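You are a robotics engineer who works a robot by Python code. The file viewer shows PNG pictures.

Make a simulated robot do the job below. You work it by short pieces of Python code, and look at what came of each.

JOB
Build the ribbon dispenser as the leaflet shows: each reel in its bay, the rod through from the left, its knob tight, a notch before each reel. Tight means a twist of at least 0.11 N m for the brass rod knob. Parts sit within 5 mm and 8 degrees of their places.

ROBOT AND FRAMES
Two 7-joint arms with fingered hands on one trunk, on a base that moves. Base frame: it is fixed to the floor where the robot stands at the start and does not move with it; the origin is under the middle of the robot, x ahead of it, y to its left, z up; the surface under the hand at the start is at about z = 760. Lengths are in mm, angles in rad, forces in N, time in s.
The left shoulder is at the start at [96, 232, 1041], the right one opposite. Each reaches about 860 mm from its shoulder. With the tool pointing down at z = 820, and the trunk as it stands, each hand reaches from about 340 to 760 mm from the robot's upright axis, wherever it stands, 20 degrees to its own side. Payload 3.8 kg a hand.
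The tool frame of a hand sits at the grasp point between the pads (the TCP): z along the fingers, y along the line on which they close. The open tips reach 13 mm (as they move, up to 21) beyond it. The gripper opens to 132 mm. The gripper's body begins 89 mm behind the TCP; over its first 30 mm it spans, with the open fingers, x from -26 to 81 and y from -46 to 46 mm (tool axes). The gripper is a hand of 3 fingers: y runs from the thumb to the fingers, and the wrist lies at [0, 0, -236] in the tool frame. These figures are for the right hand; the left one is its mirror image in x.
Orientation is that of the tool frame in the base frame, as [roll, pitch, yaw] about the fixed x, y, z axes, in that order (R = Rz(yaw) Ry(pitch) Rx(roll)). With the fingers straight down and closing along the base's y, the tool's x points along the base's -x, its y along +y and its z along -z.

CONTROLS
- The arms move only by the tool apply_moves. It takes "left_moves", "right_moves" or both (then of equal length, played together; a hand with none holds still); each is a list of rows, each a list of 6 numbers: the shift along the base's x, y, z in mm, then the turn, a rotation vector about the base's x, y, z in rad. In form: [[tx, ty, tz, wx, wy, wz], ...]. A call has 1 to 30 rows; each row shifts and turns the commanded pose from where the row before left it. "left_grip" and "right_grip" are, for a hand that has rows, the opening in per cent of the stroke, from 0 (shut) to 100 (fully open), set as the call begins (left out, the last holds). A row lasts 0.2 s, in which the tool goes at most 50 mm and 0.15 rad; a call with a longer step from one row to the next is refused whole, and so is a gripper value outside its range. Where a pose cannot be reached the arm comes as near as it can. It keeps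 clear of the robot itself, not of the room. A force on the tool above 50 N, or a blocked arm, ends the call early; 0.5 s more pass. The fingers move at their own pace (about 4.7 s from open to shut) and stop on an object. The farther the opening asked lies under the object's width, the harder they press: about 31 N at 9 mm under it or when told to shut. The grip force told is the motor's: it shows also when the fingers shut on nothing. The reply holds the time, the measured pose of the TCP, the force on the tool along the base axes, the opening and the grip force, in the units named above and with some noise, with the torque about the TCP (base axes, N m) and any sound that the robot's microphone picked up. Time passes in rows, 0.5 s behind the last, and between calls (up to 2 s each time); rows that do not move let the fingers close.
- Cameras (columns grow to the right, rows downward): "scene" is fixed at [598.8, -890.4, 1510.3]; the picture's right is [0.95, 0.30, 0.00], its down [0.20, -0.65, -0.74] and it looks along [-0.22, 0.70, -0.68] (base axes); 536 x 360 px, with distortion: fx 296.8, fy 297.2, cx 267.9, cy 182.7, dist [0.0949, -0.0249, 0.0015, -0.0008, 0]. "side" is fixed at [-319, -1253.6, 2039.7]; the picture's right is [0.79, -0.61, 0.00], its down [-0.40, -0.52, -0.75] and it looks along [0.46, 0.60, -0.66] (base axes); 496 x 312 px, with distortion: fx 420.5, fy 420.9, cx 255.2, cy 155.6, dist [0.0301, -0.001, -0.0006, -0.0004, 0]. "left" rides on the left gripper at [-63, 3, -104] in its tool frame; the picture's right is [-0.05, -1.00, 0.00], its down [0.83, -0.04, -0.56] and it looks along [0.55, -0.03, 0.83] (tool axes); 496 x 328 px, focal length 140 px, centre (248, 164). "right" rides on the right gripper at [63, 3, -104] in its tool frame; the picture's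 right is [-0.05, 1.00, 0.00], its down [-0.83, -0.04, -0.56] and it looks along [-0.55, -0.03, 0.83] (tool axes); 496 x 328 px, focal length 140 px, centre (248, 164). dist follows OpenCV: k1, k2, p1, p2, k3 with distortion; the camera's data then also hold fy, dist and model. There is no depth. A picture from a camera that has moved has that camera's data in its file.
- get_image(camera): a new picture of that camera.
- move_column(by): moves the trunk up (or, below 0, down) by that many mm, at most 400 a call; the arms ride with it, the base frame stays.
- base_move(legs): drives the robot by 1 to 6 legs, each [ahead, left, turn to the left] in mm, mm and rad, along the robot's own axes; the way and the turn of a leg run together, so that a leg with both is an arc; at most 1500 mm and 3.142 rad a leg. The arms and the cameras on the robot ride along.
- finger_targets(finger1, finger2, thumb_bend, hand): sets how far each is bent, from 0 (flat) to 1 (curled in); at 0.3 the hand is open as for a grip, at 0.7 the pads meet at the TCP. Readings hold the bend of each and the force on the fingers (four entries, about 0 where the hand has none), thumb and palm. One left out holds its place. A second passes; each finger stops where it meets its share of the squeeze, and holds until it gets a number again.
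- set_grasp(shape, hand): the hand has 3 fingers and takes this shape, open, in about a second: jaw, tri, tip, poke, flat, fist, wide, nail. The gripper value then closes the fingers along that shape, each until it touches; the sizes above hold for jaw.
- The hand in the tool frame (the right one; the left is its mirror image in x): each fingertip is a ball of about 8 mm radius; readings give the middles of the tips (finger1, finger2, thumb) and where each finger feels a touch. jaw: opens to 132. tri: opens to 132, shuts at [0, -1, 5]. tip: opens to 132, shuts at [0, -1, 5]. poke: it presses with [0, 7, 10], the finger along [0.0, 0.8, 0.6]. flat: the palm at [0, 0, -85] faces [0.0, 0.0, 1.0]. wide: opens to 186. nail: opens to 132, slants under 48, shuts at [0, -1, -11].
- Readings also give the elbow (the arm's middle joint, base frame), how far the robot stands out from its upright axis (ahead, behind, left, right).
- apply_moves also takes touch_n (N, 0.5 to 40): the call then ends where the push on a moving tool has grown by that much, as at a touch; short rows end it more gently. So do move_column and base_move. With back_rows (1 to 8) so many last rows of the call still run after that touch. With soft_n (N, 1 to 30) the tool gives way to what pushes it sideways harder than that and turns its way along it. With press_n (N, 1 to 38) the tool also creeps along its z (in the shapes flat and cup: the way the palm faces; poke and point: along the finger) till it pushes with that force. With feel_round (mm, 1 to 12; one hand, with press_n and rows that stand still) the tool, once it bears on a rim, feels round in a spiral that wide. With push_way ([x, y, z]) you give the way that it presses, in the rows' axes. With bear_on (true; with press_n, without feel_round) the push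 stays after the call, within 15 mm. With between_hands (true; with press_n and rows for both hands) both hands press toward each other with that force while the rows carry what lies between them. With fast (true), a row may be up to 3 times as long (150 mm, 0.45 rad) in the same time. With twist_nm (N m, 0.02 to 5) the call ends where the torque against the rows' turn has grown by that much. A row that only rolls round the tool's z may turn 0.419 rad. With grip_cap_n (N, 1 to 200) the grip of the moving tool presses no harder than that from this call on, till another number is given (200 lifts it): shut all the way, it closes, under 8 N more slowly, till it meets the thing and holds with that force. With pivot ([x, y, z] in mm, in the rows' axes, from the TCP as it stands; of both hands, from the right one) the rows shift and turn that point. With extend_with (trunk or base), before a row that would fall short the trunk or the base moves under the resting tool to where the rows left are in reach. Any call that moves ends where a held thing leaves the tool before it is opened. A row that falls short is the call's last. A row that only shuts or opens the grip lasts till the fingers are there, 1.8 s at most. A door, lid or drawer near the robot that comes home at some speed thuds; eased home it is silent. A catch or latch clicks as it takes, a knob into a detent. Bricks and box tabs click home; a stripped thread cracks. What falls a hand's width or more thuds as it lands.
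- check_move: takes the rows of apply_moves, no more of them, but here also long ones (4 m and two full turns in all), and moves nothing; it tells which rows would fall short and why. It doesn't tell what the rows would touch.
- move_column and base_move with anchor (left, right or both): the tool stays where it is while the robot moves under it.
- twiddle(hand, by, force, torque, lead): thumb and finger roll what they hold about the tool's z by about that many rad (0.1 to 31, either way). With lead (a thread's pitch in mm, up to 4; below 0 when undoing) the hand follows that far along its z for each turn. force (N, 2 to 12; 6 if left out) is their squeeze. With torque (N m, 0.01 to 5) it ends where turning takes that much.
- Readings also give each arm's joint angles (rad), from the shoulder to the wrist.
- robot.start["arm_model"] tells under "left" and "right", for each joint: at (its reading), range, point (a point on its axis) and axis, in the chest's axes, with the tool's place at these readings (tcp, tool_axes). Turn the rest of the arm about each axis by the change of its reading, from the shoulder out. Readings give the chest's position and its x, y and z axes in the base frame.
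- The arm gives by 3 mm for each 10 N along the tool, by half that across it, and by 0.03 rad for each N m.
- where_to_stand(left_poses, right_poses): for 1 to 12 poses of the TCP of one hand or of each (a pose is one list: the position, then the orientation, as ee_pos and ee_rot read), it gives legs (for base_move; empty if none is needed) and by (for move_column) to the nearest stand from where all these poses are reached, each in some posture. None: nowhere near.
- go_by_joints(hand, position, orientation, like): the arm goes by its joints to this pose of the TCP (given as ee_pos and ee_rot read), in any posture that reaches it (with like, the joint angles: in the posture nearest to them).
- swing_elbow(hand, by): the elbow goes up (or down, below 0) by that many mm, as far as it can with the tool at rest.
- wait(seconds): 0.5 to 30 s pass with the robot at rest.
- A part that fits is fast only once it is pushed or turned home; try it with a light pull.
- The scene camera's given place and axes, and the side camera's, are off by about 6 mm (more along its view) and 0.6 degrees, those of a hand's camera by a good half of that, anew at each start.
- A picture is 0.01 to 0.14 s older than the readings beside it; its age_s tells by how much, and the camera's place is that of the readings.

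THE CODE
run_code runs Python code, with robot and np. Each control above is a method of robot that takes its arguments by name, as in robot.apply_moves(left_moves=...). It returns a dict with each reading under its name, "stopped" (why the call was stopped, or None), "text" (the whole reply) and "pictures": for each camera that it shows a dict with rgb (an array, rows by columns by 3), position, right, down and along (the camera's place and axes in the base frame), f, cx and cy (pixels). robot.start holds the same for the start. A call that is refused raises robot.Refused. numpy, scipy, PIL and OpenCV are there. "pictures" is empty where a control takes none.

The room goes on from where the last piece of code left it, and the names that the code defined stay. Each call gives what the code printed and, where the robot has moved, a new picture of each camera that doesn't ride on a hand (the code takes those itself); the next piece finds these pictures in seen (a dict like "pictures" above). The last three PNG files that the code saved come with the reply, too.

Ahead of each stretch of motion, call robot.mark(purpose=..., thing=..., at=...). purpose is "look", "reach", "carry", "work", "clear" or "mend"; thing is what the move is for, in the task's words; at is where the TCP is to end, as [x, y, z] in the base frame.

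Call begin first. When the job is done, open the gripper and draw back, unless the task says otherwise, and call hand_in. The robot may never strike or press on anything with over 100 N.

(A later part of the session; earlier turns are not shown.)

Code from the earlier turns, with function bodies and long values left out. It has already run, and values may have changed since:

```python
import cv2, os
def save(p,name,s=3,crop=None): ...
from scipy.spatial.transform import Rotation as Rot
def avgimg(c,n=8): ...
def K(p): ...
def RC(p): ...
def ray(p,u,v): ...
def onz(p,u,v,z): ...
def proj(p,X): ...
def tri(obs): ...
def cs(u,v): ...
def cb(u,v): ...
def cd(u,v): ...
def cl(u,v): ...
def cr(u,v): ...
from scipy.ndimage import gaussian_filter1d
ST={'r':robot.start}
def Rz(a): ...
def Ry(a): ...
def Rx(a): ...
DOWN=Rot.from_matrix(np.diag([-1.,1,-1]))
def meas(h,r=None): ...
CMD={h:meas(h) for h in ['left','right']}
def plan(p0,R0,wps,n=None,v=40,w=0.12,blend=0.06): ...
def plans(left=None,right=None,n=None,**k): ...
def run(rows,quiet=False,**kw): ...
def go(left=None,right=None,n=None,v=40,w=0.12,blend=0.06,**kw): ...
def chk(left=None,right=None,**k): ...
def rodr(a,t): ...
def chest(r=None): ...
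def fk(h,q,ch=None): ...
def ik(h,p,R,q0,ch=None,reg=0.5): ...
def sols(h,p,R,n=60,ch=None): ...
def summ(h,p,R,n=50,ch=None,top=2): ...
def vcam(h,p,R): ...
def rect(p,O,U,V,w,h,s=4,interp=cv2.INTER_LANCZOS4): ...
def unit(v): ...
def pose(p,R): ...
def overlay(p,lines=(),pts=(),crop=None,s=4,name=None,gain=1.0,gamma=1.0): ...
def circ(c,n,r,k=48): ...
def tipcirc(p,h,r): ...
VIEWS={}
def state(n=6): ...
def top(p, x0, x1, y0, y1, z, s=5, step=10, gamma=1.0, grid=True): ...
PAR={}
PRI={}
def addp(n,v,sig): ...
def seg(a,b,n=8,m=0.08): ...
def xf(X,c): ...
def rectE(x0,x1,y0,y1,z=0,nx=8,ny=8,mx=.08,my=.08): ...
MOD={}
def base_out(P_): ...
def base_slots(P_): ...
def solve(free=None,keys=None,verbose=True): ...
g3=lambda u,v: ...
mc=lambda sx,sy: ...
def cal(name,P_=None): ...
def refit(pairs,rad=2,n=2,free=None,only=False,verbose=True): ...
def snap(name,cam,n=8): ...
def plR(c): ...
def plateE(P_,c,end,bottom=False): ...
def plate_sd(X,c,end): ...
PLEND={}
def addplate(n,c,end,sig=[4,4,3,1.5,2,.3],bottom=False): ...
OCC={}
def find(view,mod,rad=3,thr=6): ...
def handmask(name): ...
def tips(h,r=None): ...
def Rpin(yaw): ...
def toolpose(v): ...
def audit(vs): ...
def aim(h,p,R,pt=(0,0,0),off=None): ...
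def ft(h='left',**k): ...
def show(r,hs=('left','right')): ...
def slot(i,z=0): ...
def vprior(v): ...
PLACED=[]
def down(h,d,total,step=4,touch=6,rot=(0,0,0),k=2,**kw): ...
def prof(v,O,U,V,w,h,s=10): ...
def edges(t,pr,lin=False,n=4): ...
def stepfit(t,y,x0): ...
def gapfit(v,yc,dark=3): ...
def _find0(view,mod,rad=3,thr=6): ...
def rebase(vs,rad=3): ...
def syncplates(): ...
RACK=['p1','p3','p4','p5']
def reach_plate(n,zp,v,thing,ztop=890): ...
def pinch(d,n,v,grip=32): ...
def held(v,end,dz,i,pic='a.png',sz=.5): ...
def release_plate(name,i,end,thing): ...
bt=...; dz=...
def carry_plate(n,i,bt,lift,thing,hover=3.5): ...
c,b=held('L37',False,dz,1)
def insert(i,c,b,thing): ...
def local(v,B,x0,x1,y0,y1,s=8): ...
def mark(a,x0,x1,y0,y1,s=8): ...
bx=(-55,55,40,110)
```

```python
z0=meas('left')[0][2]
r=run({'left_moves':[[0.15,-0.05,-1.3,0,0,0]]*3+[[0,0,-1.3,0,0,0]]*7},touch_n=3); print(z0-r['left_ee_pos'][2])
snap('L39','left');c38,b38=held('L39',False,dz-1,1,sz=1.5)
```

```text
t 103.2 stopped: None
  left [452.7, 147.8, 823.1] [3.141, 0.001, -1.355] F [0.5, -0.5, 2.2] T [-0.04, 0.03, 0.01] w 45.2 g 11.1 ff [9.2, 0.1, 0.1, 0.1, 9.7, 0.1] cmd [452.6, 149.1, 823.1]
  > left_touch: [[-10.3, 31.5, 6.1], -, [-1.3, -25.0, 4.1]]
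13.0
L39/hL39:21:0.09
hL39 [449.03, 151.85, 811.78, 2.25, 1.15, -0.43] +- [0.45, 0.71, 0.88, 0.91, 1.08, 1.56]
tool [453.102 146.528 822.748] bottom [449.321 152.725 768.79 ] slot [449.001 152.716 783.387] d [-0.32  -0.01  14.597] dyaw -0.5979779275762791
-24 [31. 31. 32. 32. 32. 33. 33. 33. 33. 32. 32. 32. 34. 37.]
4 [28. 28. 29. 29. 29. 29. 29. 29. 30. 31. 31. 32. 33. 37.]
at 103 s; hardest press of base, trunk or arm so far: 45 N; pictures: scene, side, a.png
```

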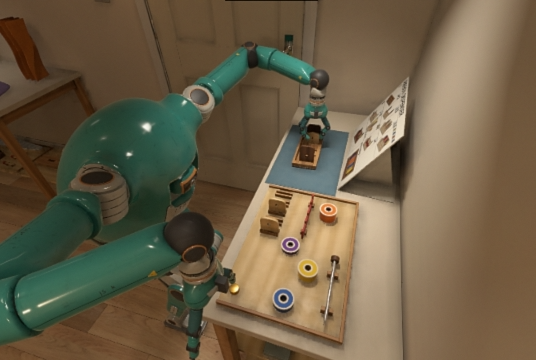

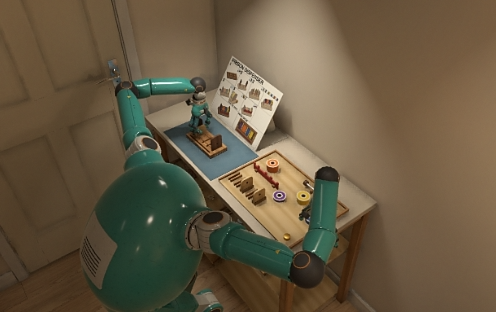

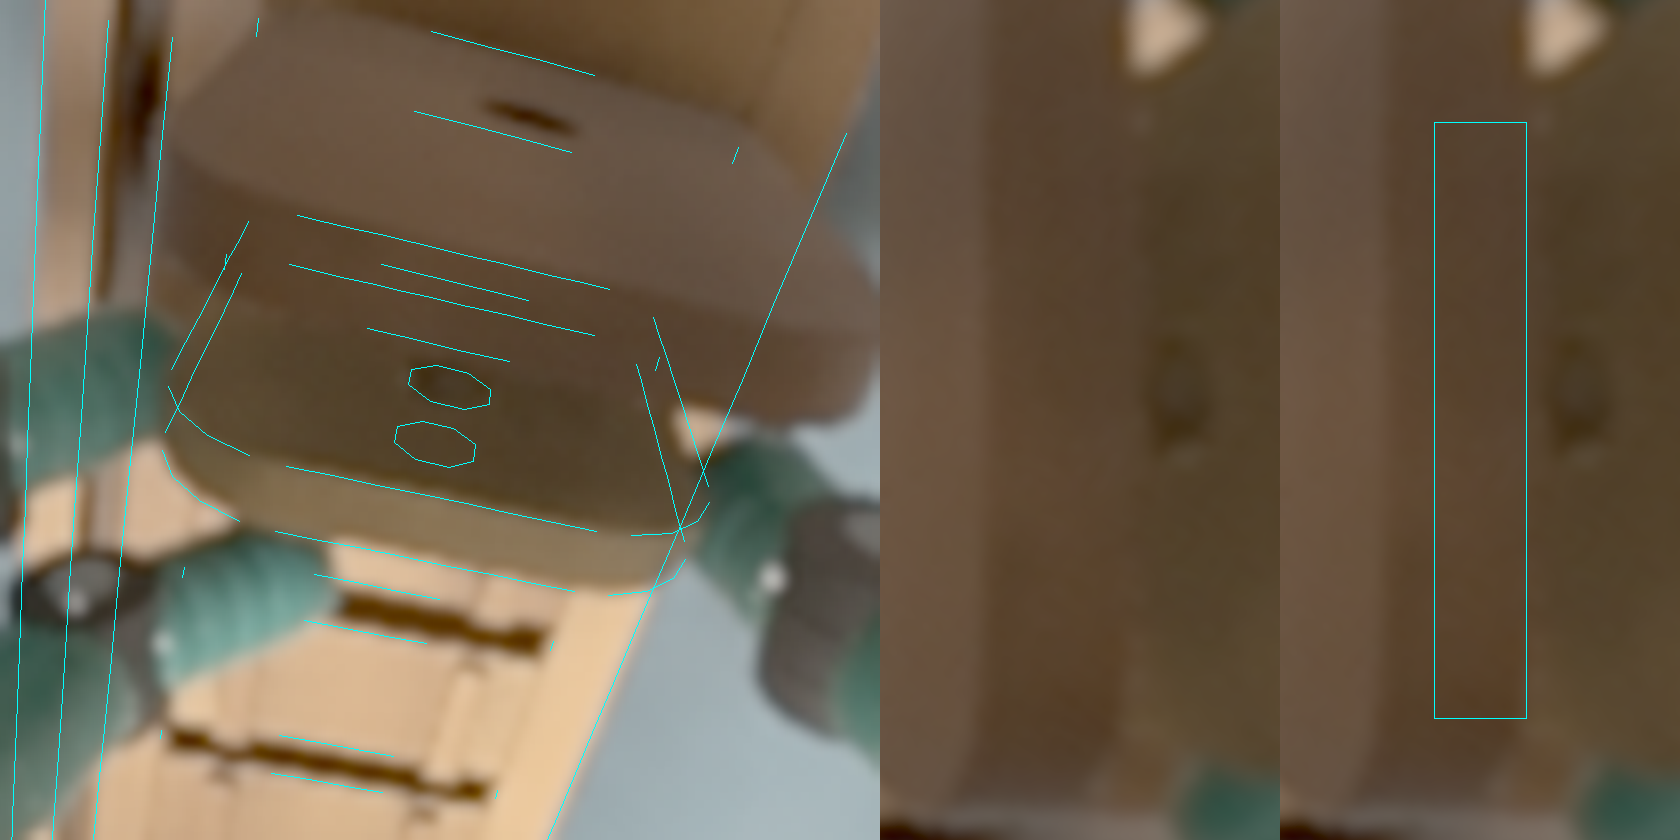

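```python
def insert(i,c,b,thing):
    d=slot(i)-b; dy=np.radians(PAR['base'][3]-c[3])*.85; z0=meas('left')[0][2]; h=-d[2]
    if abs(dy)<.004: dy=0
    st=np.tan(np.radians(c[4]))*45/6; h1=max(h-2.5,.6)
    rows=[[d[0]/2,d[1]/2,-h1*.3,0,0,dy/2]]*2+[[0,0,-h1*.4,0,0,0]]+[[0,0,-(h-h1+1.5)/4,0,0,0]]*4+[[0,st,-1.9,0,0,0]]*6+[[0,0,-1.,0,0,0]]*3
    r=run({'left_moves':[list(map(float,x)) for x in rows]},touch_n=3.2)
    s=z0-r['left_ee_pos'][2]-h; print('sank below rim',s,r['left_fingertips']); return s
release_plate('d1',1,False,'first divider')
d=reach_plate('p3',816,'L40','second divider')
if np.linalg.norm(d)<5:
    bt,dz,ok=pinch(d,'p3','L41')
    if ok:
        r=carry_plate('p3',2,bt,106,'second divider',hover=4)
        snap('L42','left'); c,b=held('L42',False,dz,2)
```

```text
reld1/d1:38:0.10
d1 [448.66, 152.45, 811.78, 1.87, 0.75, 0.01] +- [0.15, 0.34, 0.47, 0.35, 0.81, 0.47]
slot [449.001 152.716 811.687]
t 108.7 stopped: None
  left [414.1, -262.5, 822.5] [3.141, 0.002, -1.405] F [-0.4, -0.4, 0.2] T [0.01, 0.01, -0.01] w 74.2 g 0.1 ff [0.0, 0.0, 0.0, 0.0, 0.0, 0.1] cmd [415.4, -263.8, 821.7]
p3 [ 412.442 -258.177  810.623   -0.281    0.051   -0.1  ] tool [ 414.537 -263.68   822.694] off [ 0.865 -0.191 -0.992] yaw [-0.004 -0.036 -0.564]
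t 110.5 stopped: None
  left [416.6, -263.7, 820.9] [3.141, 0.002, -1.405] F [-0.1, -0.1, 1.4] T [-0.01, 0.02, -0.02] w 45.7 g 10.1 ff [6.6, 0.0, 0.0, 0.0, 6.5, 0.1] cmd [417.1, -264.0, 821.7]
  > left_mean force: [-0.12, 0.18, 0.23]
  > left_touch: [[-10.1, 33.8, 5.0], -, [-1.4, -25.0, 4.2]]
  > right_mean force: [0.01, -0.09, -0.2]
[[-12.3, 38.0, 6.4], [11.0, 21.8, 3.7], [0.3, -30.9, 3.9]]
L41/gL41:37:0.19
gL41 [411.32, -258.91, 810.68, -0.48, 0.92, -0.71] +- [0.18, 0.2, 0.28, 0.42, 0.46, 0.68]
bottom in tool [-6.262  3.531 54.862] dz 11.87225041690158
t 115.4 stopped: None
  left [454.1, 97.8, 842.3] [-3.141, 0.0, -1.358] F [-0.3, 0.3, -0.6] T [-0.04, 0.03, 0.03] w 45.2 g 11.7 ff [9.2, 0.0, 0.0, 0.0, 9.1, 0.0] cmd [454.0, 95.7, 842.2]
  > left_touch: [[-10.8, 32.4, 5.3], -, [-1.0, -24.5, 3.6]]
L42/hL42:48:0.20
hL42 [450.39, 101.66, 829.37, 1.95, 1.12, 0.3] +- [0.21, 0.23, 0.41, 0.39, 0.27, 0.57]
tool [454.56   96.694 841.509] bottom [450.137 102.497 786.375] slot [450.469 101.787 783.387] d [ 0.333 -0.71  -2.988] dyaw -0.29417558180275916
-24 [50. 48. 46. 46. 45. 43. 37. 29. 24. 23. 23. 23. 24. 26.]
4 [56. 54. 53. 51. 50. 50. 51. 48. 40. 30. 26. 27. 28. 29.]
at 115 s; hardest press of base, trunk or arm so far: 45 N; pictures: scene, side, b.png, a.png
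```

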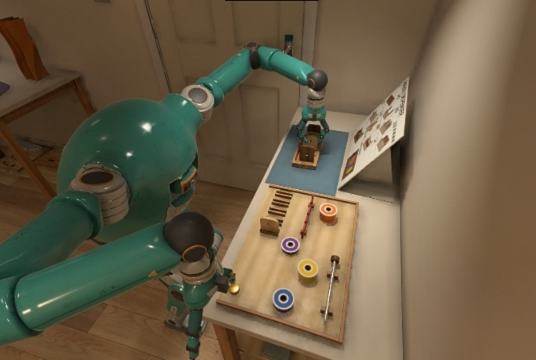

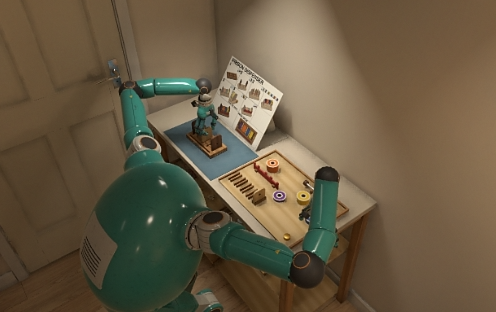

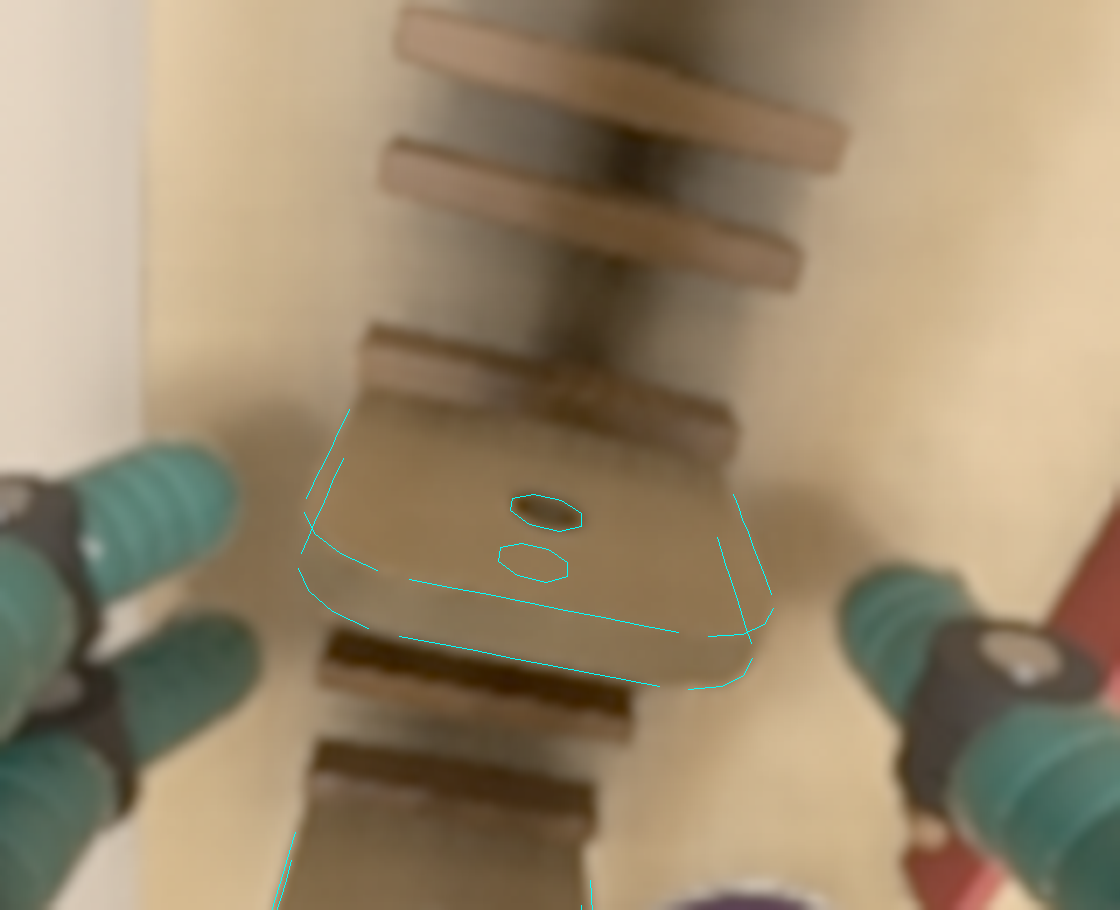

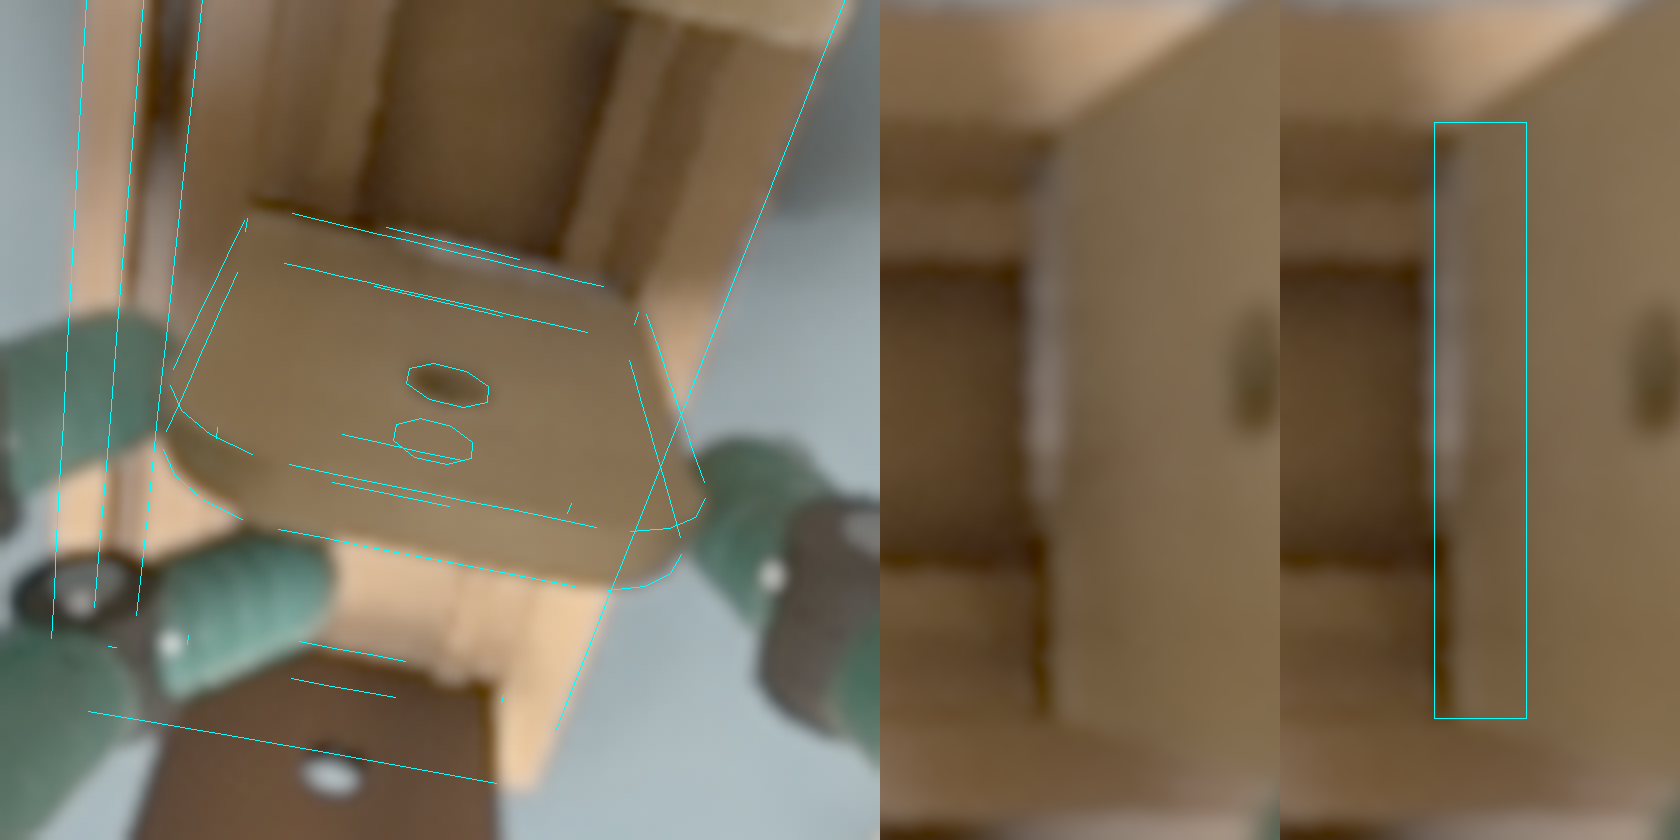

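```python
b2=b.copy(); b2[1]-=0.5; b2[0]+=.15; c2=c.copy(); c2[3]=PAR['base'][3]; c2[4]=.5
s=insert(2,c2,b2,'second divider')
if s>11.5:
    release_plate('d2',2,False,'second divider')
    d=reach_plate('p5',816,'L43','third divider')
    if np.linalg.norm(d)<5:
        bt,dz,ok=pinch(d,'p5','L44')
        if ok:
            r=carry_plate('p5',3,bt+[-.8,0,0],106,'third divider',hover=5)
            snap('L45','left'); c,b=held('L45',False,dz,3)
else:
    snap('L43','left');held('L43',False,dz-1,2,sz=1.5)
```

```text
t 119.0 stopped: None
  left [454.3, 98.7, 823.9] [-3.141, 0.0, -1.356] F [0.5, -0.6, 1.3] T [-0.01, 0.07, 0.0] w 45.2 g 10.6 ff [8.8, 0.0, 0.0, 0.0, 8.9, 0.1] cmd [454.2, 95.9, 823.4]
  > left_touch: [[-11.3, 32.5, 4.9], -, [-0.8, -25.3, 4.4]]
sank below rim 15.41207042674057 [[-11.9, 37.4, 4.8], [11.7, 21.1, 4.4], [-0.2, -32.0, 3.9]]
reld2/d2:52:0.18
d2 [450.69, 101.86, 812.09, 1.66, 0.29, -0.06] +- [0.13, 0.23, 0.49, 0.32, 0.55, 0.41]
slot [450.469 101.787 811.687]
t 124.5 stopped: None
  left [413.0, -349.8, 823.6] [-3.138, -0.004, -1.406] F [-0.2, 0.1, 0.5] T [0.02, -0.01, 0.03] w 74.8 g 0.1 ff [0.1, 0.0, 0.0, 0.0, 0.1, 0.1] cmd [414.7, -348.1, 821.7]
p5 [ 411.726 -342.415  810.629   -0.308   -0.328    0.032] tool [ 413.302 -350.184  823.852] off [ 1.38   2.135 -2.117] yaw [-0.222 -0.252 -0.517]
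t 126.4 stopped: None
  left [416.6, -345.6, 824.6] [-3.139, -0.006, -1.406] F [-0.3, -0.2, 0.6] T [-0.01, 0.03, -0.04] w 45.6 g 9.7 ff [8.1, 0.0, 0.0, 0.0, 7.7, 0.1] cmd [416.9, -345.9, 821.7]
  > left_mean force: [0.11, -0.06, 0.31]
  > left_touch: [[-9.7, 31.4, 5.7], -, [-0.6, -24.6, 4.3]]
  > right_mean force: [-0.36, -0.13, 0.27]
[[-11.5, 36.9, 5.7], [12.2, 22.2, 4.2], [0.1, -32.2, 5.0]]
L44/gL44:36:0.22
gL44 [411.85, -341.81, 810.95, -1.49, 1.33, -0.63] +- [0.19, 0.2, 0.28, 0.49, 0.51, 0.72]
bottom in tool [-5.883  3.187 58.127] dz 15.184074328125007
t 131.6 stopped: None
  left [455.7, 59.4, 842.3] [3.141, 0.001, -1.355] F [0.9, 0.4, -0.5] T [0.03, -0.01, 0.0] w 45.6 g 12.3 ff [10.5, 0.0, 0.1, 0.0, 10.5, 0.0] cmd [454.7, 60.3, 846.5]
  > left_touch: [[-10.7, 32.1, 5.5], -, [-1.1, -26.4, 3.4]]
L45/hL45:47:0.18
hL45 [452.51, 63.88, 827.85, 2.03, 0.63, -1.6] +- [0.21, 0.23, 0.43, 0.37, 0.23, 0.69]
tool [456.276  59.779 842.38 ] bottom [453.696  64.393 784.866] slot [451.477  66.851 783.387] d [-2.219  2.459 -1.479] dyaw -0.3772989007291856
-24 [37. 38. 38. 37. 30. 18.  8.  7. 14. 20. 23. 24. 24. 25.]
4 [42. 41. 40. 37. 29. 16.  7.  9. 17. 23. 26. 26. 26. 27.]
at 132 s; hardest press of base, trunk or arm so far: 45 N; pictures: scene, side, b.png, a.png
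```

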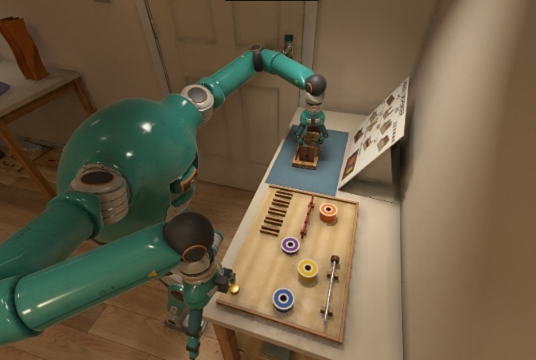

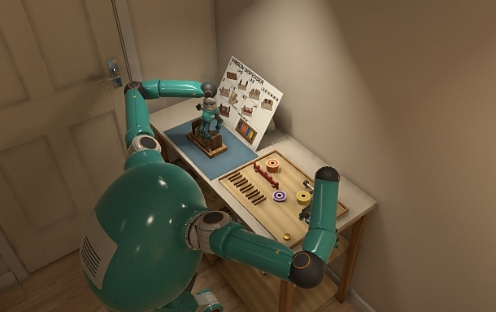

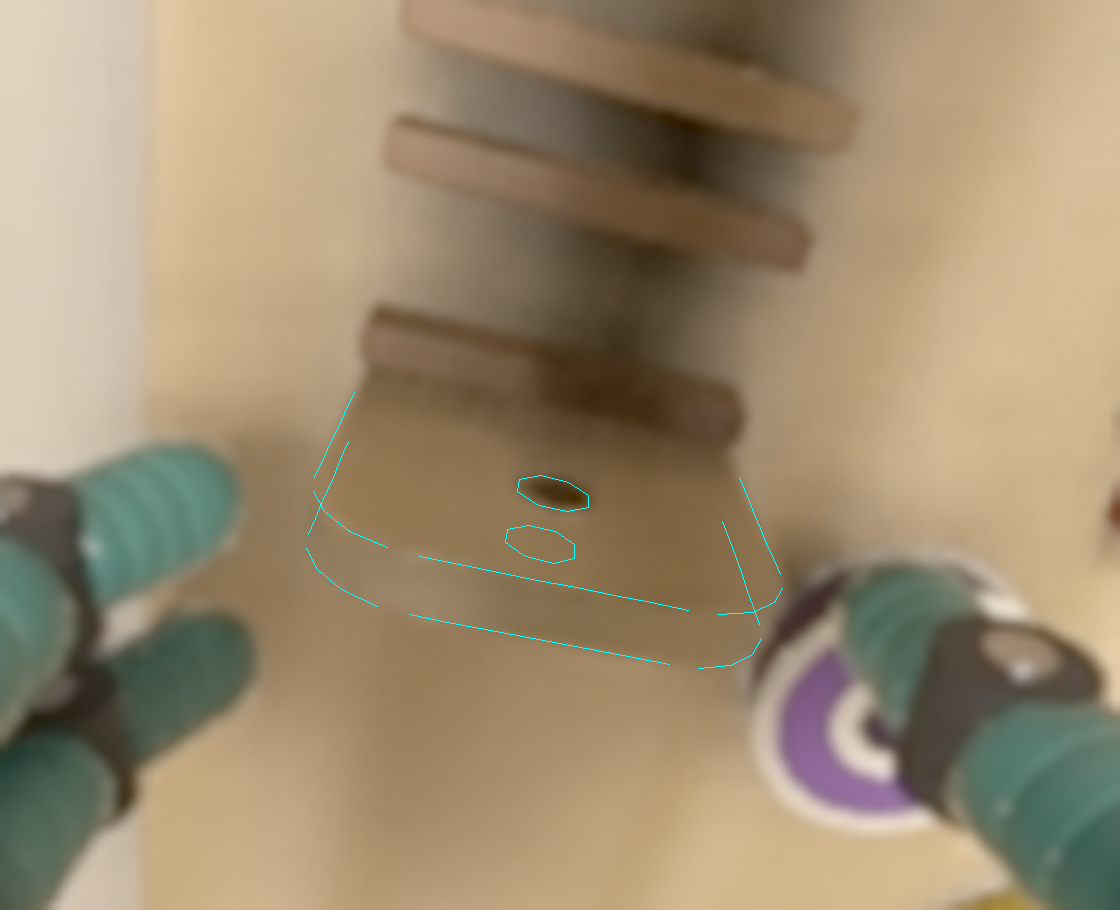

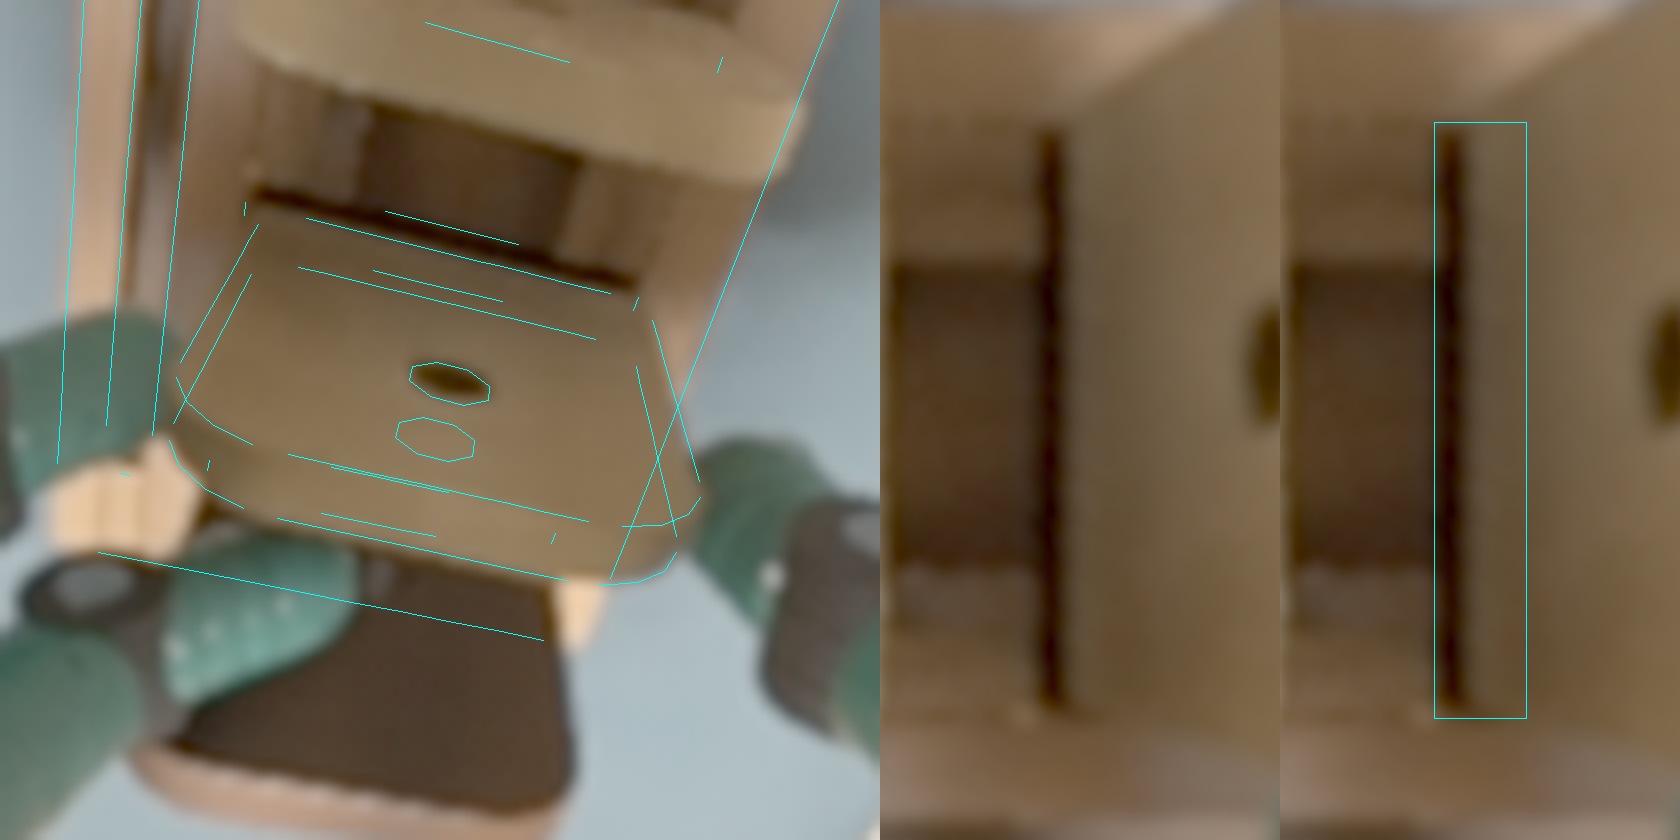

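```python
z0=meas('left')[0][2]
rows=[[-0.8,1.15,0,0,0,0]]*2+[[0,0,-.3,0,0,0]]+[[0,0,-.8,0,0,0]]*4+[[0.1,0.05,-1.9,0,0,0]]*6+[[0,0,-1.,0,0,0]]*2
r=run({'left_moves':rows},touch_n=3.2); s=z0-r['left_ee_pos'][2]-1.5; print(s)
snap('L46','left');c,b=held('L46',False,dz-1,3,sz=1.5)
```

```text
t 134.9 stopped: None
  left [456.2, 61.6, 825.6] [-3.141, 0.001, -1.355] F [-0.4, -0.5, -0.2] T [-0.04, 0.01, 0.01] w 45.6 g 11.7 ff [10.5, 0.0, 0.0, 0.0, 10.5, 0.1] cmd [453.7, 62.9, 829.6]
  > left_touch: [[-11.8, 32.0, 5.9], -, [-0.8, -26.0, 3.5]]
15.199999999999932
L46/hL46:35:0.12
hL46 [451.53, 67.23, 812.81, 1.81, 0.04, -0.75] +- [0.23, 0.37, 0.72, 0.46, 0.62, 0.83]
tool [455.489  62.149 825.793] bottom [452.097  67.281 769.819] slot [451.477  66.851 783.387] d [-0.62  -0.429 13.568] dyaw -0.16180715193456363
-24 [31. 30. 29. 27. 26. 25. 23. 21. 18. 16. 16. 16. 16. 17.]
4 [36. 35. 33. 31. 30. 29. 27. 24. 19. 16. 16. 17. 18. 19.]
at 135 s; hardest press of base, trunk or arm so far: 45 N; pictures: scene, side, a.png
```

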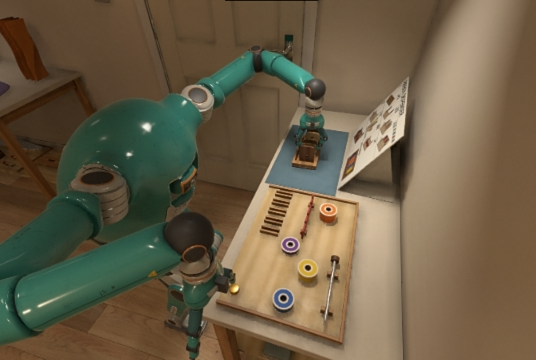

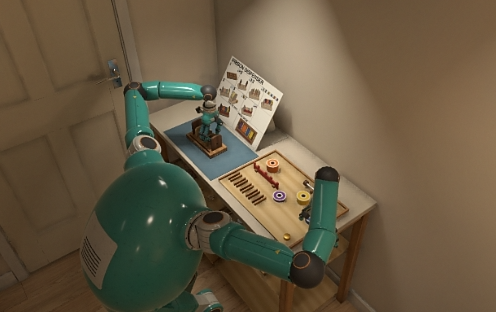

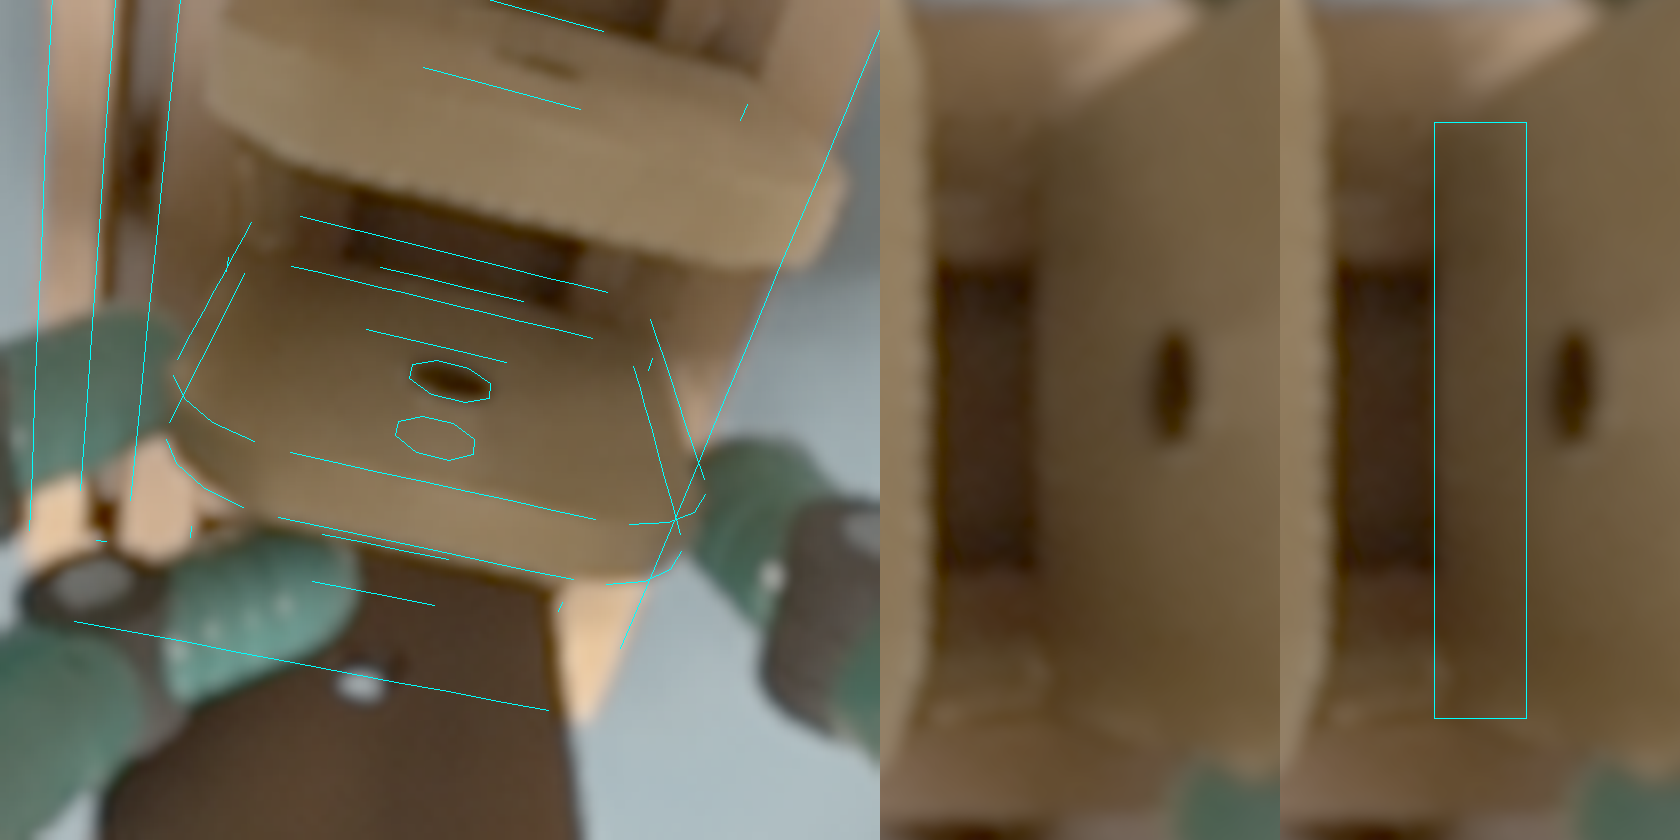

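```python
r=run({'left_moves':[[0,0,-.8,0,0,0]]},quiet=True)
release_plate('d3',3,False,'third divider')
T=cal('Tleft')
def onx(u,v,x):
    d=ray(T,u,v); return T['position']+d*(x-T['position'][0])/d[0]
print('open71',onx(*g3(513,428),-20),onx(*g3(397,508),-21.5),onx(*g3(942,489),-8.5),onx(*g3(1070,586),-10))
print('open132',onx(*g3(435,426),-20),onx(*g3(383,510),-21.5),onx(*g3(1028,493),-8.5),onx(*g3(1058,578),-10))
print('open17',onx(190+88/6,80+368/6,-20),onx(190+555/6,80+485/6,-8.5))
# tray, racks, reel radius
for n_,o in dict(rimFL=[('L9',598,183),('L8',615,625),('R0',960,352)],rimBL=[('L9',1334,238),('R3',960,582),('R2',819,212)],rimBR=[('R4',645,615),('R5',849,632)],rimFR=[('R4',509,112),('R5',905,222)],
   rack=[('L9',684,256),('L10',(130+618/6)*3,(70+5/6)*3),('L35',(170+382/7)*3,(70+345/7)*3)]).items():
    print(n_,*tri([(cal(v),*g3(a,b)) for v,a,b in o]))
print(onz(cal('R3'),*g3(715,200),779),onz(cal('R3'),*g3(910,200),779),onz(cal('R4'),*g3(1058,240),779))
o=PAR['orange']
for v in ['L9','R3']:
    t,pr=prof(v,o+[-35,-2,0],[1,0,0],[0,1,0],70,4); print(edges(t-35,pr,True,n=8))
overlay(cal('L9'),[circ(o,[0,0,1],27),circ(o-[0,0,39.5],[0,0,1],27)],crop=(290,90,400,180),s=10,name='a.png');
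```

```text
reld3/d3:54:0.13
d3 [451.71, 66.24, 811.92, 1.97, 0.49, 0.01] +- [0.11, 0.22, 0.46, 0.32, 0.55, 0.4]
slot [451.477  66.851 811.687]
open71 [-20.     53.985 -15.872] [-21.5    56.921 -49.215] [ -8.5   -49.696 -14.748] [-10.    -59.671 -48.807]
open132 [-20.     70.767 -16.874] [-21.5    58.632 -49.889] [ -8.5   -72.083 -14.672] [-10.    -58.659 -46.824]
open17 [-20.     31.847 -11.785] [ -8.5   -25.931 -14.51 ]
rimFL [ 349.134 -140.515  775.046] [array([0.3, 0.9]), array([-0.6, -0.3]), array([0. , 0.5])]
rimBL [ 665.657 -141.777  779.691] [array([ 1.2, -0.3]), array([ 0.1, -0.5]), array([-0.4,  0.2])]
rimBR [ 666.328 -599.262  775.864] [array([ 0. , -0.2]), array([-0. ,  0.2])]
rimFR [ 345.264 -598.077  776.422] [array([0. , 0.2]), array([ 0.1, -0.2])]
rack [ 384.526 -164.412  778.175] [array([0.5, 0.4]), array([ 1.6, -0.1]), array([-2. , -0.4])]
[ 411.143 -310.921  779.   ] [ 416.06  -221.382  779.   ] [ 405.381 -349.477  779.   ]
[(-28.35, 120.5), (-23.85, 69.4), (-12.75, 68.6), (-8.55, 120.5), (8.35, 117.2), (12.65, 64.0), (23.85, 57.7), (28.05, 43.6)]
[(-27.95, 153.5), (-23.95, 88.0), (-11.85, 103.8), (-8.45, 155.9), (9.55, 200.7), (12.95, 97.3), (24.25, 87.5), (28.45, 42.7)]
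at 137 s; hardest press of base, trunk or arm so far: 45 N; pictures: scene, side, a.png
```

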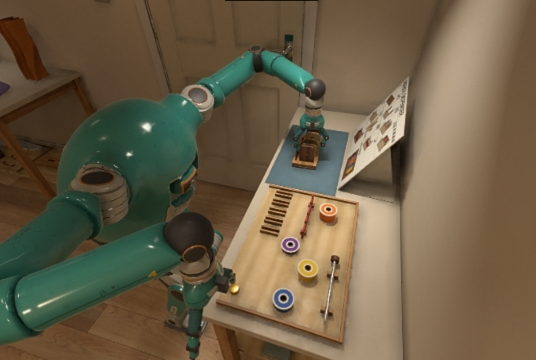

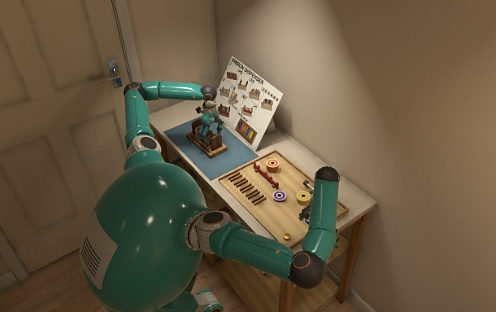

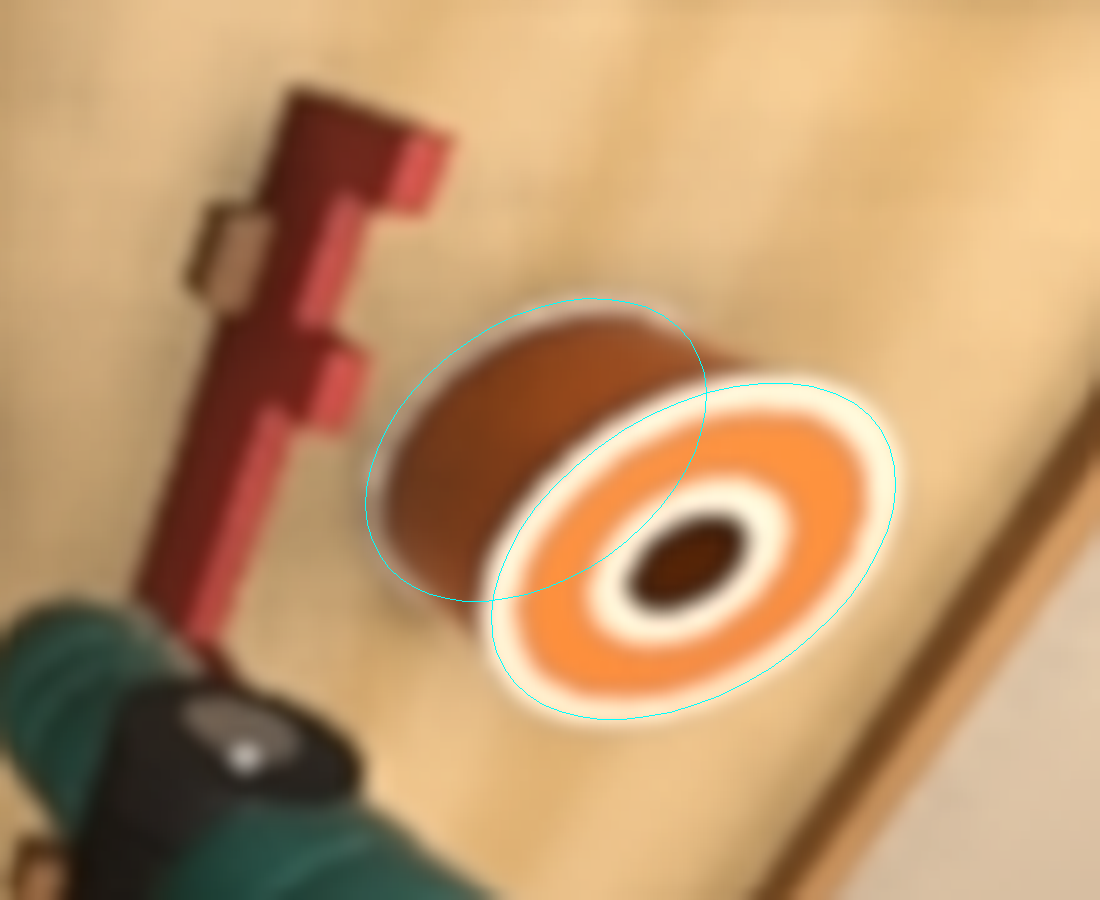

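```python
def handpts(h,a1,a2,at):
    sx=1 if h=='right' else -1; S_=[]
    for x,a,sg in [(12*sx,a1,1),(-12*sx,a2,1),(0,at,-1)]:
        j=np.interp(a,[8,16,43,74],[25,32,54,71]) if sg>0 else np.interp(a,[9,18,45,75],[18,26,50,72])
        P_=[([x,sg*a,5 if sg>0 else 4],8),([x,sg*j,-15],9.5),([x,sg*58,-49],12),([x,sg*32,-88],13)]
        for (A,r0),(B,r1) in zip(P_[:-1],P_[1:]):
            for s in np.linspace(0,1,9): S_.append(np.r_[np.array(A)+(np.array(B)-np.array(A))*s,r0+(r1-r0)*s])
    for y in(-18,0,18): S_.append([0,y,-113,28])
    for z in(-140,-160,-180,-200): S_.append([0,0,z,34])
    S_+=[[0,0,-236,38],[63*sx,3,-108,18],[40*sx,3,-125,10]]
    return np.array(S_,float)
def sdbox(X,c,hs,yaw=0):
    q=abs((X-np.array(c))@rodr([0,0,1],np.radians(yaw)))-np.array(hs); return np.linalg.norm(np.maximum(q,0),axis=-1)+np.minimum(q.max(-1),0)
def sdcyl(X,c,ax,r,hh):
    Y=X-np.array(c); a=Y@np.array(ax,float); q=np.stack([np.linalg.norm(Y-a[...,None]*np.array(ax,float),axis=-1)-r,abs(a)-hh],-1); return np.linalg.norm(np.maximum(q,0),axis=-1)+np.minimum(q.max(-1),0)
ENV=dict(table=lambda X:sdbox(X,[550,-40,740],[245,600,21]),tray=lambda X:sdbox(X,[507,-370,763],[160,230,4]),rimL=lambda X:sdbox(X,[507,-144,770],[160,4,7]),rimR=lambda X:sdbox(X,[507,-595,770],[160,4,7]),rimB=lambda X:sdbox(X,[663,-370,770],[4,230,7]),
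  rack=lambda X:sdbox(X,[412.5,-258,772],[29,95,7]),comb=lambda X:sdbox(X,[515,-257.5,787],[3.5,84,20]),rod=lambda X:np.minimum(sdcyl(X,[617,-488,789],[0,1,0],4,90),sdcyl(X,[617,-395,789],[0,1,0],12,8)),knob=lambda X:sdcyl(X,[377,-553,776],[0,0,1],14,9),
  board=lambda X:sdbox(X,PAR['base'][:3]-[0,0,11],[48,101.5,11],PAR['base'][3]),leaflet=lambda X:np.where(abs(X[...,1]-125)<260,(605-X[...,0])*.878+(X[...,2]-762)*.479,99))
RW=dict(purple=18,blue=24,yellow=32.5,orange=40)
for n_ in RW: ENV[n_]=(lambda n_:lambda X:sdcyl(X,PAR[n_]-[0,0,RW[n_]/2],[0,0,1],28,RW[n_]/2))(n_)
for n_ in PLACED: ENV[n_]=(lambda n_:lambda X:sdplate(X,n_))(n_)
def sdplate(X,n):
    c=PAR[n]; hw,ht,t0,t1,rc,hr,bt=PAR['pld']; hw=29;ht=4; T=t1 if PLEND[n] else t0; Y=(X-c[:3])@plR(c)
    qx=abs(Y[...,0])-hw+rc; qz=Y[...,2]-T+rc; d=np.hypot(np.maximum(qx,0),np.maximum(qz,0))+np.minimum(np.maximum(qx,qz),0)-rc
    q=np.stack([d,abs(Y[...,1])-ht],-1); return np.linalg.norm(np.maximum(q,0),axis=-1)+np.minimum(q.max(-1),0)
def clear(h,p,R,a=(45,45,45),skip=(),lim=15,extra=None):
    S_=handpts(h,*a)
    if extra is not None: S_=np.r_[S_,extra]
    X=np.array(p)+R.apply(S_[:,:3]); o={k:round(float((f(X)-S_[:,3]).min()),1) for k,f in ENV.items() if k not in skip}
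    return {k:v for k,v in o.items() if v<lim}
def pathclear(h,rows,start=None,**k):
    p,R=start or CMD[h]; o={}
    for i,row in enumerate(rows[h+'_moves']):
        for s in(.5,1):
            for n,v in clear(h,p+s*np.array(row[:3]),Rot.from_rotvec(s*np.array(row[3:]))*R,**k).items():
                if v<o.get(n,(99,))[0]: o[n]=(v,i)
        p=p+np.array(row[:3]); R=Rot.from_rotvec(row[3:])*R
    return o
syncplates()
def bay(i,z=28): return (slot(i,z)+slot(i+1,z))/2
def Rpick(psi,al,roll=0): return Rz(psi)*Ry(-al)*DOWN*Rz(roll)
def Rput(h,al,roll=0): return Rz(PAR['base'][3])*(Rx(-90)*Rpick(90,al,roll) if h=='left' else Rx(90)*Rpick(-90,al,roll))
P2=np.array([6.1,3,5.]); P3=np.array([0,-1.5,4.7])
ql=np.array(ST['r']['left_joint angles']); qr=np.array(ST['r']['right_joint angles'])
for al in(55,):
    for psi in(0,30,60):
        a=aim('left',[*PAR['purple'][:2],776.5],Rpick(psi,al,10),P2); print('purple',psi,al,clear('left',*a),ik('left',*a,ql,reg=1))
    a=aim('left',bay(0),Rput('left',al,10),P2); print(' put',clear('left',*a,(52,37,32)),ik('left',*a,ql,reg=1))
for al in(35,45,55):
    for psi in(0,45,90):
        a=aim('left',[*PAR['orange'][:2],786],Rpick(psi,al),P3); print('orange',psi,al,clear('left',*a),ik('left',*a,ql,reg=1))
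    a=aim('left',bay(1),Rput('left',al),P3); print(' put',clear('left',*a,(32.5,32.5,36.5)),ik('left',*a,ql,reg=1))
for n_,al,z,i in(('blue',15,778.8,2),('yellow',35,782.6,3)):
    for psi in(-90,):
        a=aim('right',[*PAR[n_][:2],z],Rpick(psi,al),P3); print(n_,psi,al,clear('right',*a),ik('right',*a,qr,reg=1))
    a=aim('right',bay(i),Rput('right',al),P3); print(' put',clear('right',*a,(31.7,31.7,36.5)),ik('right',*a,np.array([1.8,.4,-1.3,1.3,2.,-.6,.3]),reg=1))
```

```text
purple 0 55 {'table': 6.2, 'tray': 0.2, 'comb': 1.3, 'purple': 6.4} (array([ 2.154,  0.393, -1.741,  1.987, -2.511,  1.706,  0.449]), np.float64(0.007588097827289825))
purple 30 55 {'table': 6.2, 'tray': 0.2, 'rack': 4.4, 'purple': 6.4} (array([ 2.205,  0.143, -1.717,  1.567, -2.154,  1.901,  0.683]), np.float64(0.009138787984868349))
purple 60 55 {'table': 6.2, 'tray': 0.2, 'rack': 1.4, 'purple': 6.4, 'yellow': -4.2} (array([ 2.207, -0.088, -1.728,  0.965, -1.888,  2.007,  0.755]), np.float64(0.02118351663256066))
 put {'board': 4.9, 'e0': 2.1, 'd1': 3.9} (array([ 1.318,  1.779, -1.097,  1.234, -0.661,  1.453, -0.453]), np.float64(0.01192110991958725))
orange 0 35 {'table': 9.9, 'tray': 3.9, 'comb': 11.1, 'orange': 7.5} (array([ 1.957,  0.973, -1.447,  1.978, -2.236,  1.351, -0.001]), np.float64(0.004548496121308826))
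orange 45 35 {'table': 9.9, 'tray': 3.9, 'comb': -12.2, 'orange': 7.5} (array([ 2.073,  0.662, -1.514,  1.625, -2.03 ,  1.733,  0.633]), np.float64(0.0067077269272790155))
orange 90 35 {'table': 9.9, 'tray': 3.9, 'comb': -11.3, 'orange': 7.5} (array([ 2.098,  0.392, -1.507,  0.988, -1.783,  1.932,  1.004]), np.float64(0.017010063339361003))
 put {'board': 10.0, 'e0': 3.3, 'd1': 3.5, 'd2': 7.2} (array([ 1.099,  1.693, -0.95 ,  1.154, -0.363,  1.543, -0.396]), np.float64(0.011687177716077893))
orange 0 45 {'table': 8.3, 'tray': 2.3, 'comb': 1.7, 'orange': 7.5} (array([ 1.931,  0.97 , -1.51 ,  2.078, -2.49 ,  1.393,  0.152]), np.float64(0.005801737556450381))
orange 45 45 {'table': 8.3, 'tray': 2.3, 'comb': -13.3, 'orange': 7.5} (array([ 2.089,  0.59 , -1.598,  1.637, -2.136,  1.814,  0.72 ]), np.float64(0.006952654726599474))
orange 90 45 {'table': 8.3, 'tray': 2.3, 'comb': -11.9, 'orange': 7.5} (array([ 2.102,  0.25 , -1.587,  0.805, -1.849,  2.007,  0.935]), np.float64(0.025064154761529556))
 put {'board': 11.3, 'e0': 6.7, 'd1': 4.1, 'd2': 5.8} (array([ 1.272,  1.782, -1.113,  1.304, -0.474,  1.417, -0.317]), np.float64(0.011521670778480791))
orange 0 55 {'table': 7.0, 'tray': 1.0, 'comb': -8.7, 'orange': 7.5} (array([ 1.901,  0.947, -1.589,  2.139, -2.749,  1.467,  0.281]), np.float64(0.008058170047504391))
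orange 45 55 {'table': 7.0, 'tray': 1.0, 'comb': -12.2, 'orange': 7.5} (array([ 2.098,  0.51 , -1.689,  1.623, -2.228,  1.899,  0.793]), np.float64(0.007404926372484904))
orange 90 55 {'table': 7.0, 'tray': 1.0, 'comb': -14.0, 'orange': 7.5} (array([ 2.124,  0.065, -1.832,  0.535, -1.776,  2.007,  0.82 ]), np.float64(0.05103577002109419))
 put {'board': 12.9, 'e0': 12.2, 'd1': 3.8, 'd2': 4.5} (array([ 1.398,  1.835, -1.178,  1.441, -0.651,  1.331, -0.177]), np.float64(0.010402483768298706))
blue -90 15 {'table': 6.4, 'tray': 0.4, 'blue': 7.5} (array([ 1.928,  1.128, -1.369,  1.774,  1.483, -1.677,  1.084]), np.float64(0.011175282922931575))
 put {'board': 8.3, 'e4': 2.4, 'd2': 2.9, 'd3': 0.9} (array([ 1.77 ,  0.04 , -1.207,  0.975,  2.135, -0.357,  0.519]), np.float64(0.002930454134788414))
yellow -90 35 {'table': 6.5, 'tray': 0.5, 'rod': -6.3, 'yellow': 7.5} (array([ 2.07 ,  0.587, -1.52 ,  1.271,  1.389, -1.928,  1.106]), np.float64(0.011144300606906089))
 put {'board': 10.0, 'e4': 1.9, 'd3': 3.5} (array([ 2.112,  0.174, -1.546,  1.126,  2.031, -0.424,  1.088]), np.float64(0.012422366665722398))
at 137 s; hardest press of base, trunk or arm so far: 45 N; pictures: none, as the robot has not moved
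```

```python
def safe_go(h,wps,a=(45,45,45),skip=(),minc=3,extra=None,other=None,**k):
    pk={x:k.pop(x) for x in('v','w','blend','n') if x in k}
    rows=plans(**{h:wps},**(other or {}),**pk); pc=pathclear(h,rows,a=a,skip=skip,extra=extra); n=len(rows[h+'_moves']); print('rows',n,'clear',pc)
    rr=rows if n<=30 else plans(**{h:wps},**(other or {}),**dict(pk,n=30))
    t=robot.check_move(**rr)['text'].split('\n'); t=[x for x in t if 'fingertips' not in x]; print(t)
    if t[0].startswith('every') and all(v[0]>=minc for v in pc.values()): return run(rows,**k)
    print('NOT RUN'); return None
TRAY=['orange','purple','yellow','blue']
def locate(v,h,mods,rad=3):
    snap(v,h); PRI['v_'+v][0][:3]=PAR['v_'+v][:3]=vcam(h,*meas(h))['position']-VIEWS[v]['position']; PRI['v_'+v][1][:3]=1.2; OCC.setdefault(v,list(PLACED))
    refit([(v,m) for m in mods],rad=rad,n=3,free=['v_'+v],only=True,verbose=1)
    t,R=toolpose(v); print('tool',t,'fit-read',t-meas(h)[0],'fit-cmd',t-CMD[h][0],np.degrees((R*CMD[h][1].inv()).as_rotvec())); CMD[h]=(t,R); return t,R
ao=aim('left',[*PAR['orange'][:2],786],Rpick(0,40),P3); p,R=CMD['left']
robot.mark(purpose='reach',thing='orange reel',at=ao[0].round().tolist())
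r=safe_go('left',[([p[0],p[1],895],R),([520,-150,895],Rpick(30,28)),(ao[0]+[-10,0,65],ao[1]),(ao[0]+[-4,0,25],ao[1])],blend=.04,minc=1,left_grip=58)
if r:
    locate('L47','left',TRAY+['mat'])
    overlay(cal('L47'),sum([MOD[m](PAR) for m in TRAY],[]),s=3,name='a.png')
```

```text
rows 24 clear {'e4': (9.3, 2), 'd3': (5.6, 0), 'orange': (8.5, 23)}
['every row is in reach']
t 141.8 stopped: None
  left [566.4, -227.5, 815.6] [-3.139, 0.699, -3.135] F [-0.5, 0.5, 0.4] T [0.04, -0.02, 0.0] w 75.4 g 0.0 ff [0.0, 0.0, 0.0, 0.0, 0.0, 0.1] cmd [568.3, -228.0, 814.6]
L47/orange:36:0.39 L47/purple:12:0.15 L47/yellow:36:0.31 L47/mat:11:0.11
tool [ 566.652 -228.296  814.736] fit-read [ 0.252 -0.796 -0.864] fit-cmd [-1.68  -0.281  0.135] [-0.205 -0.031  0.235]
at 142 s; hardest press of base, trunk or arm so far: 45 N; pictures: scene, side, a.png
```

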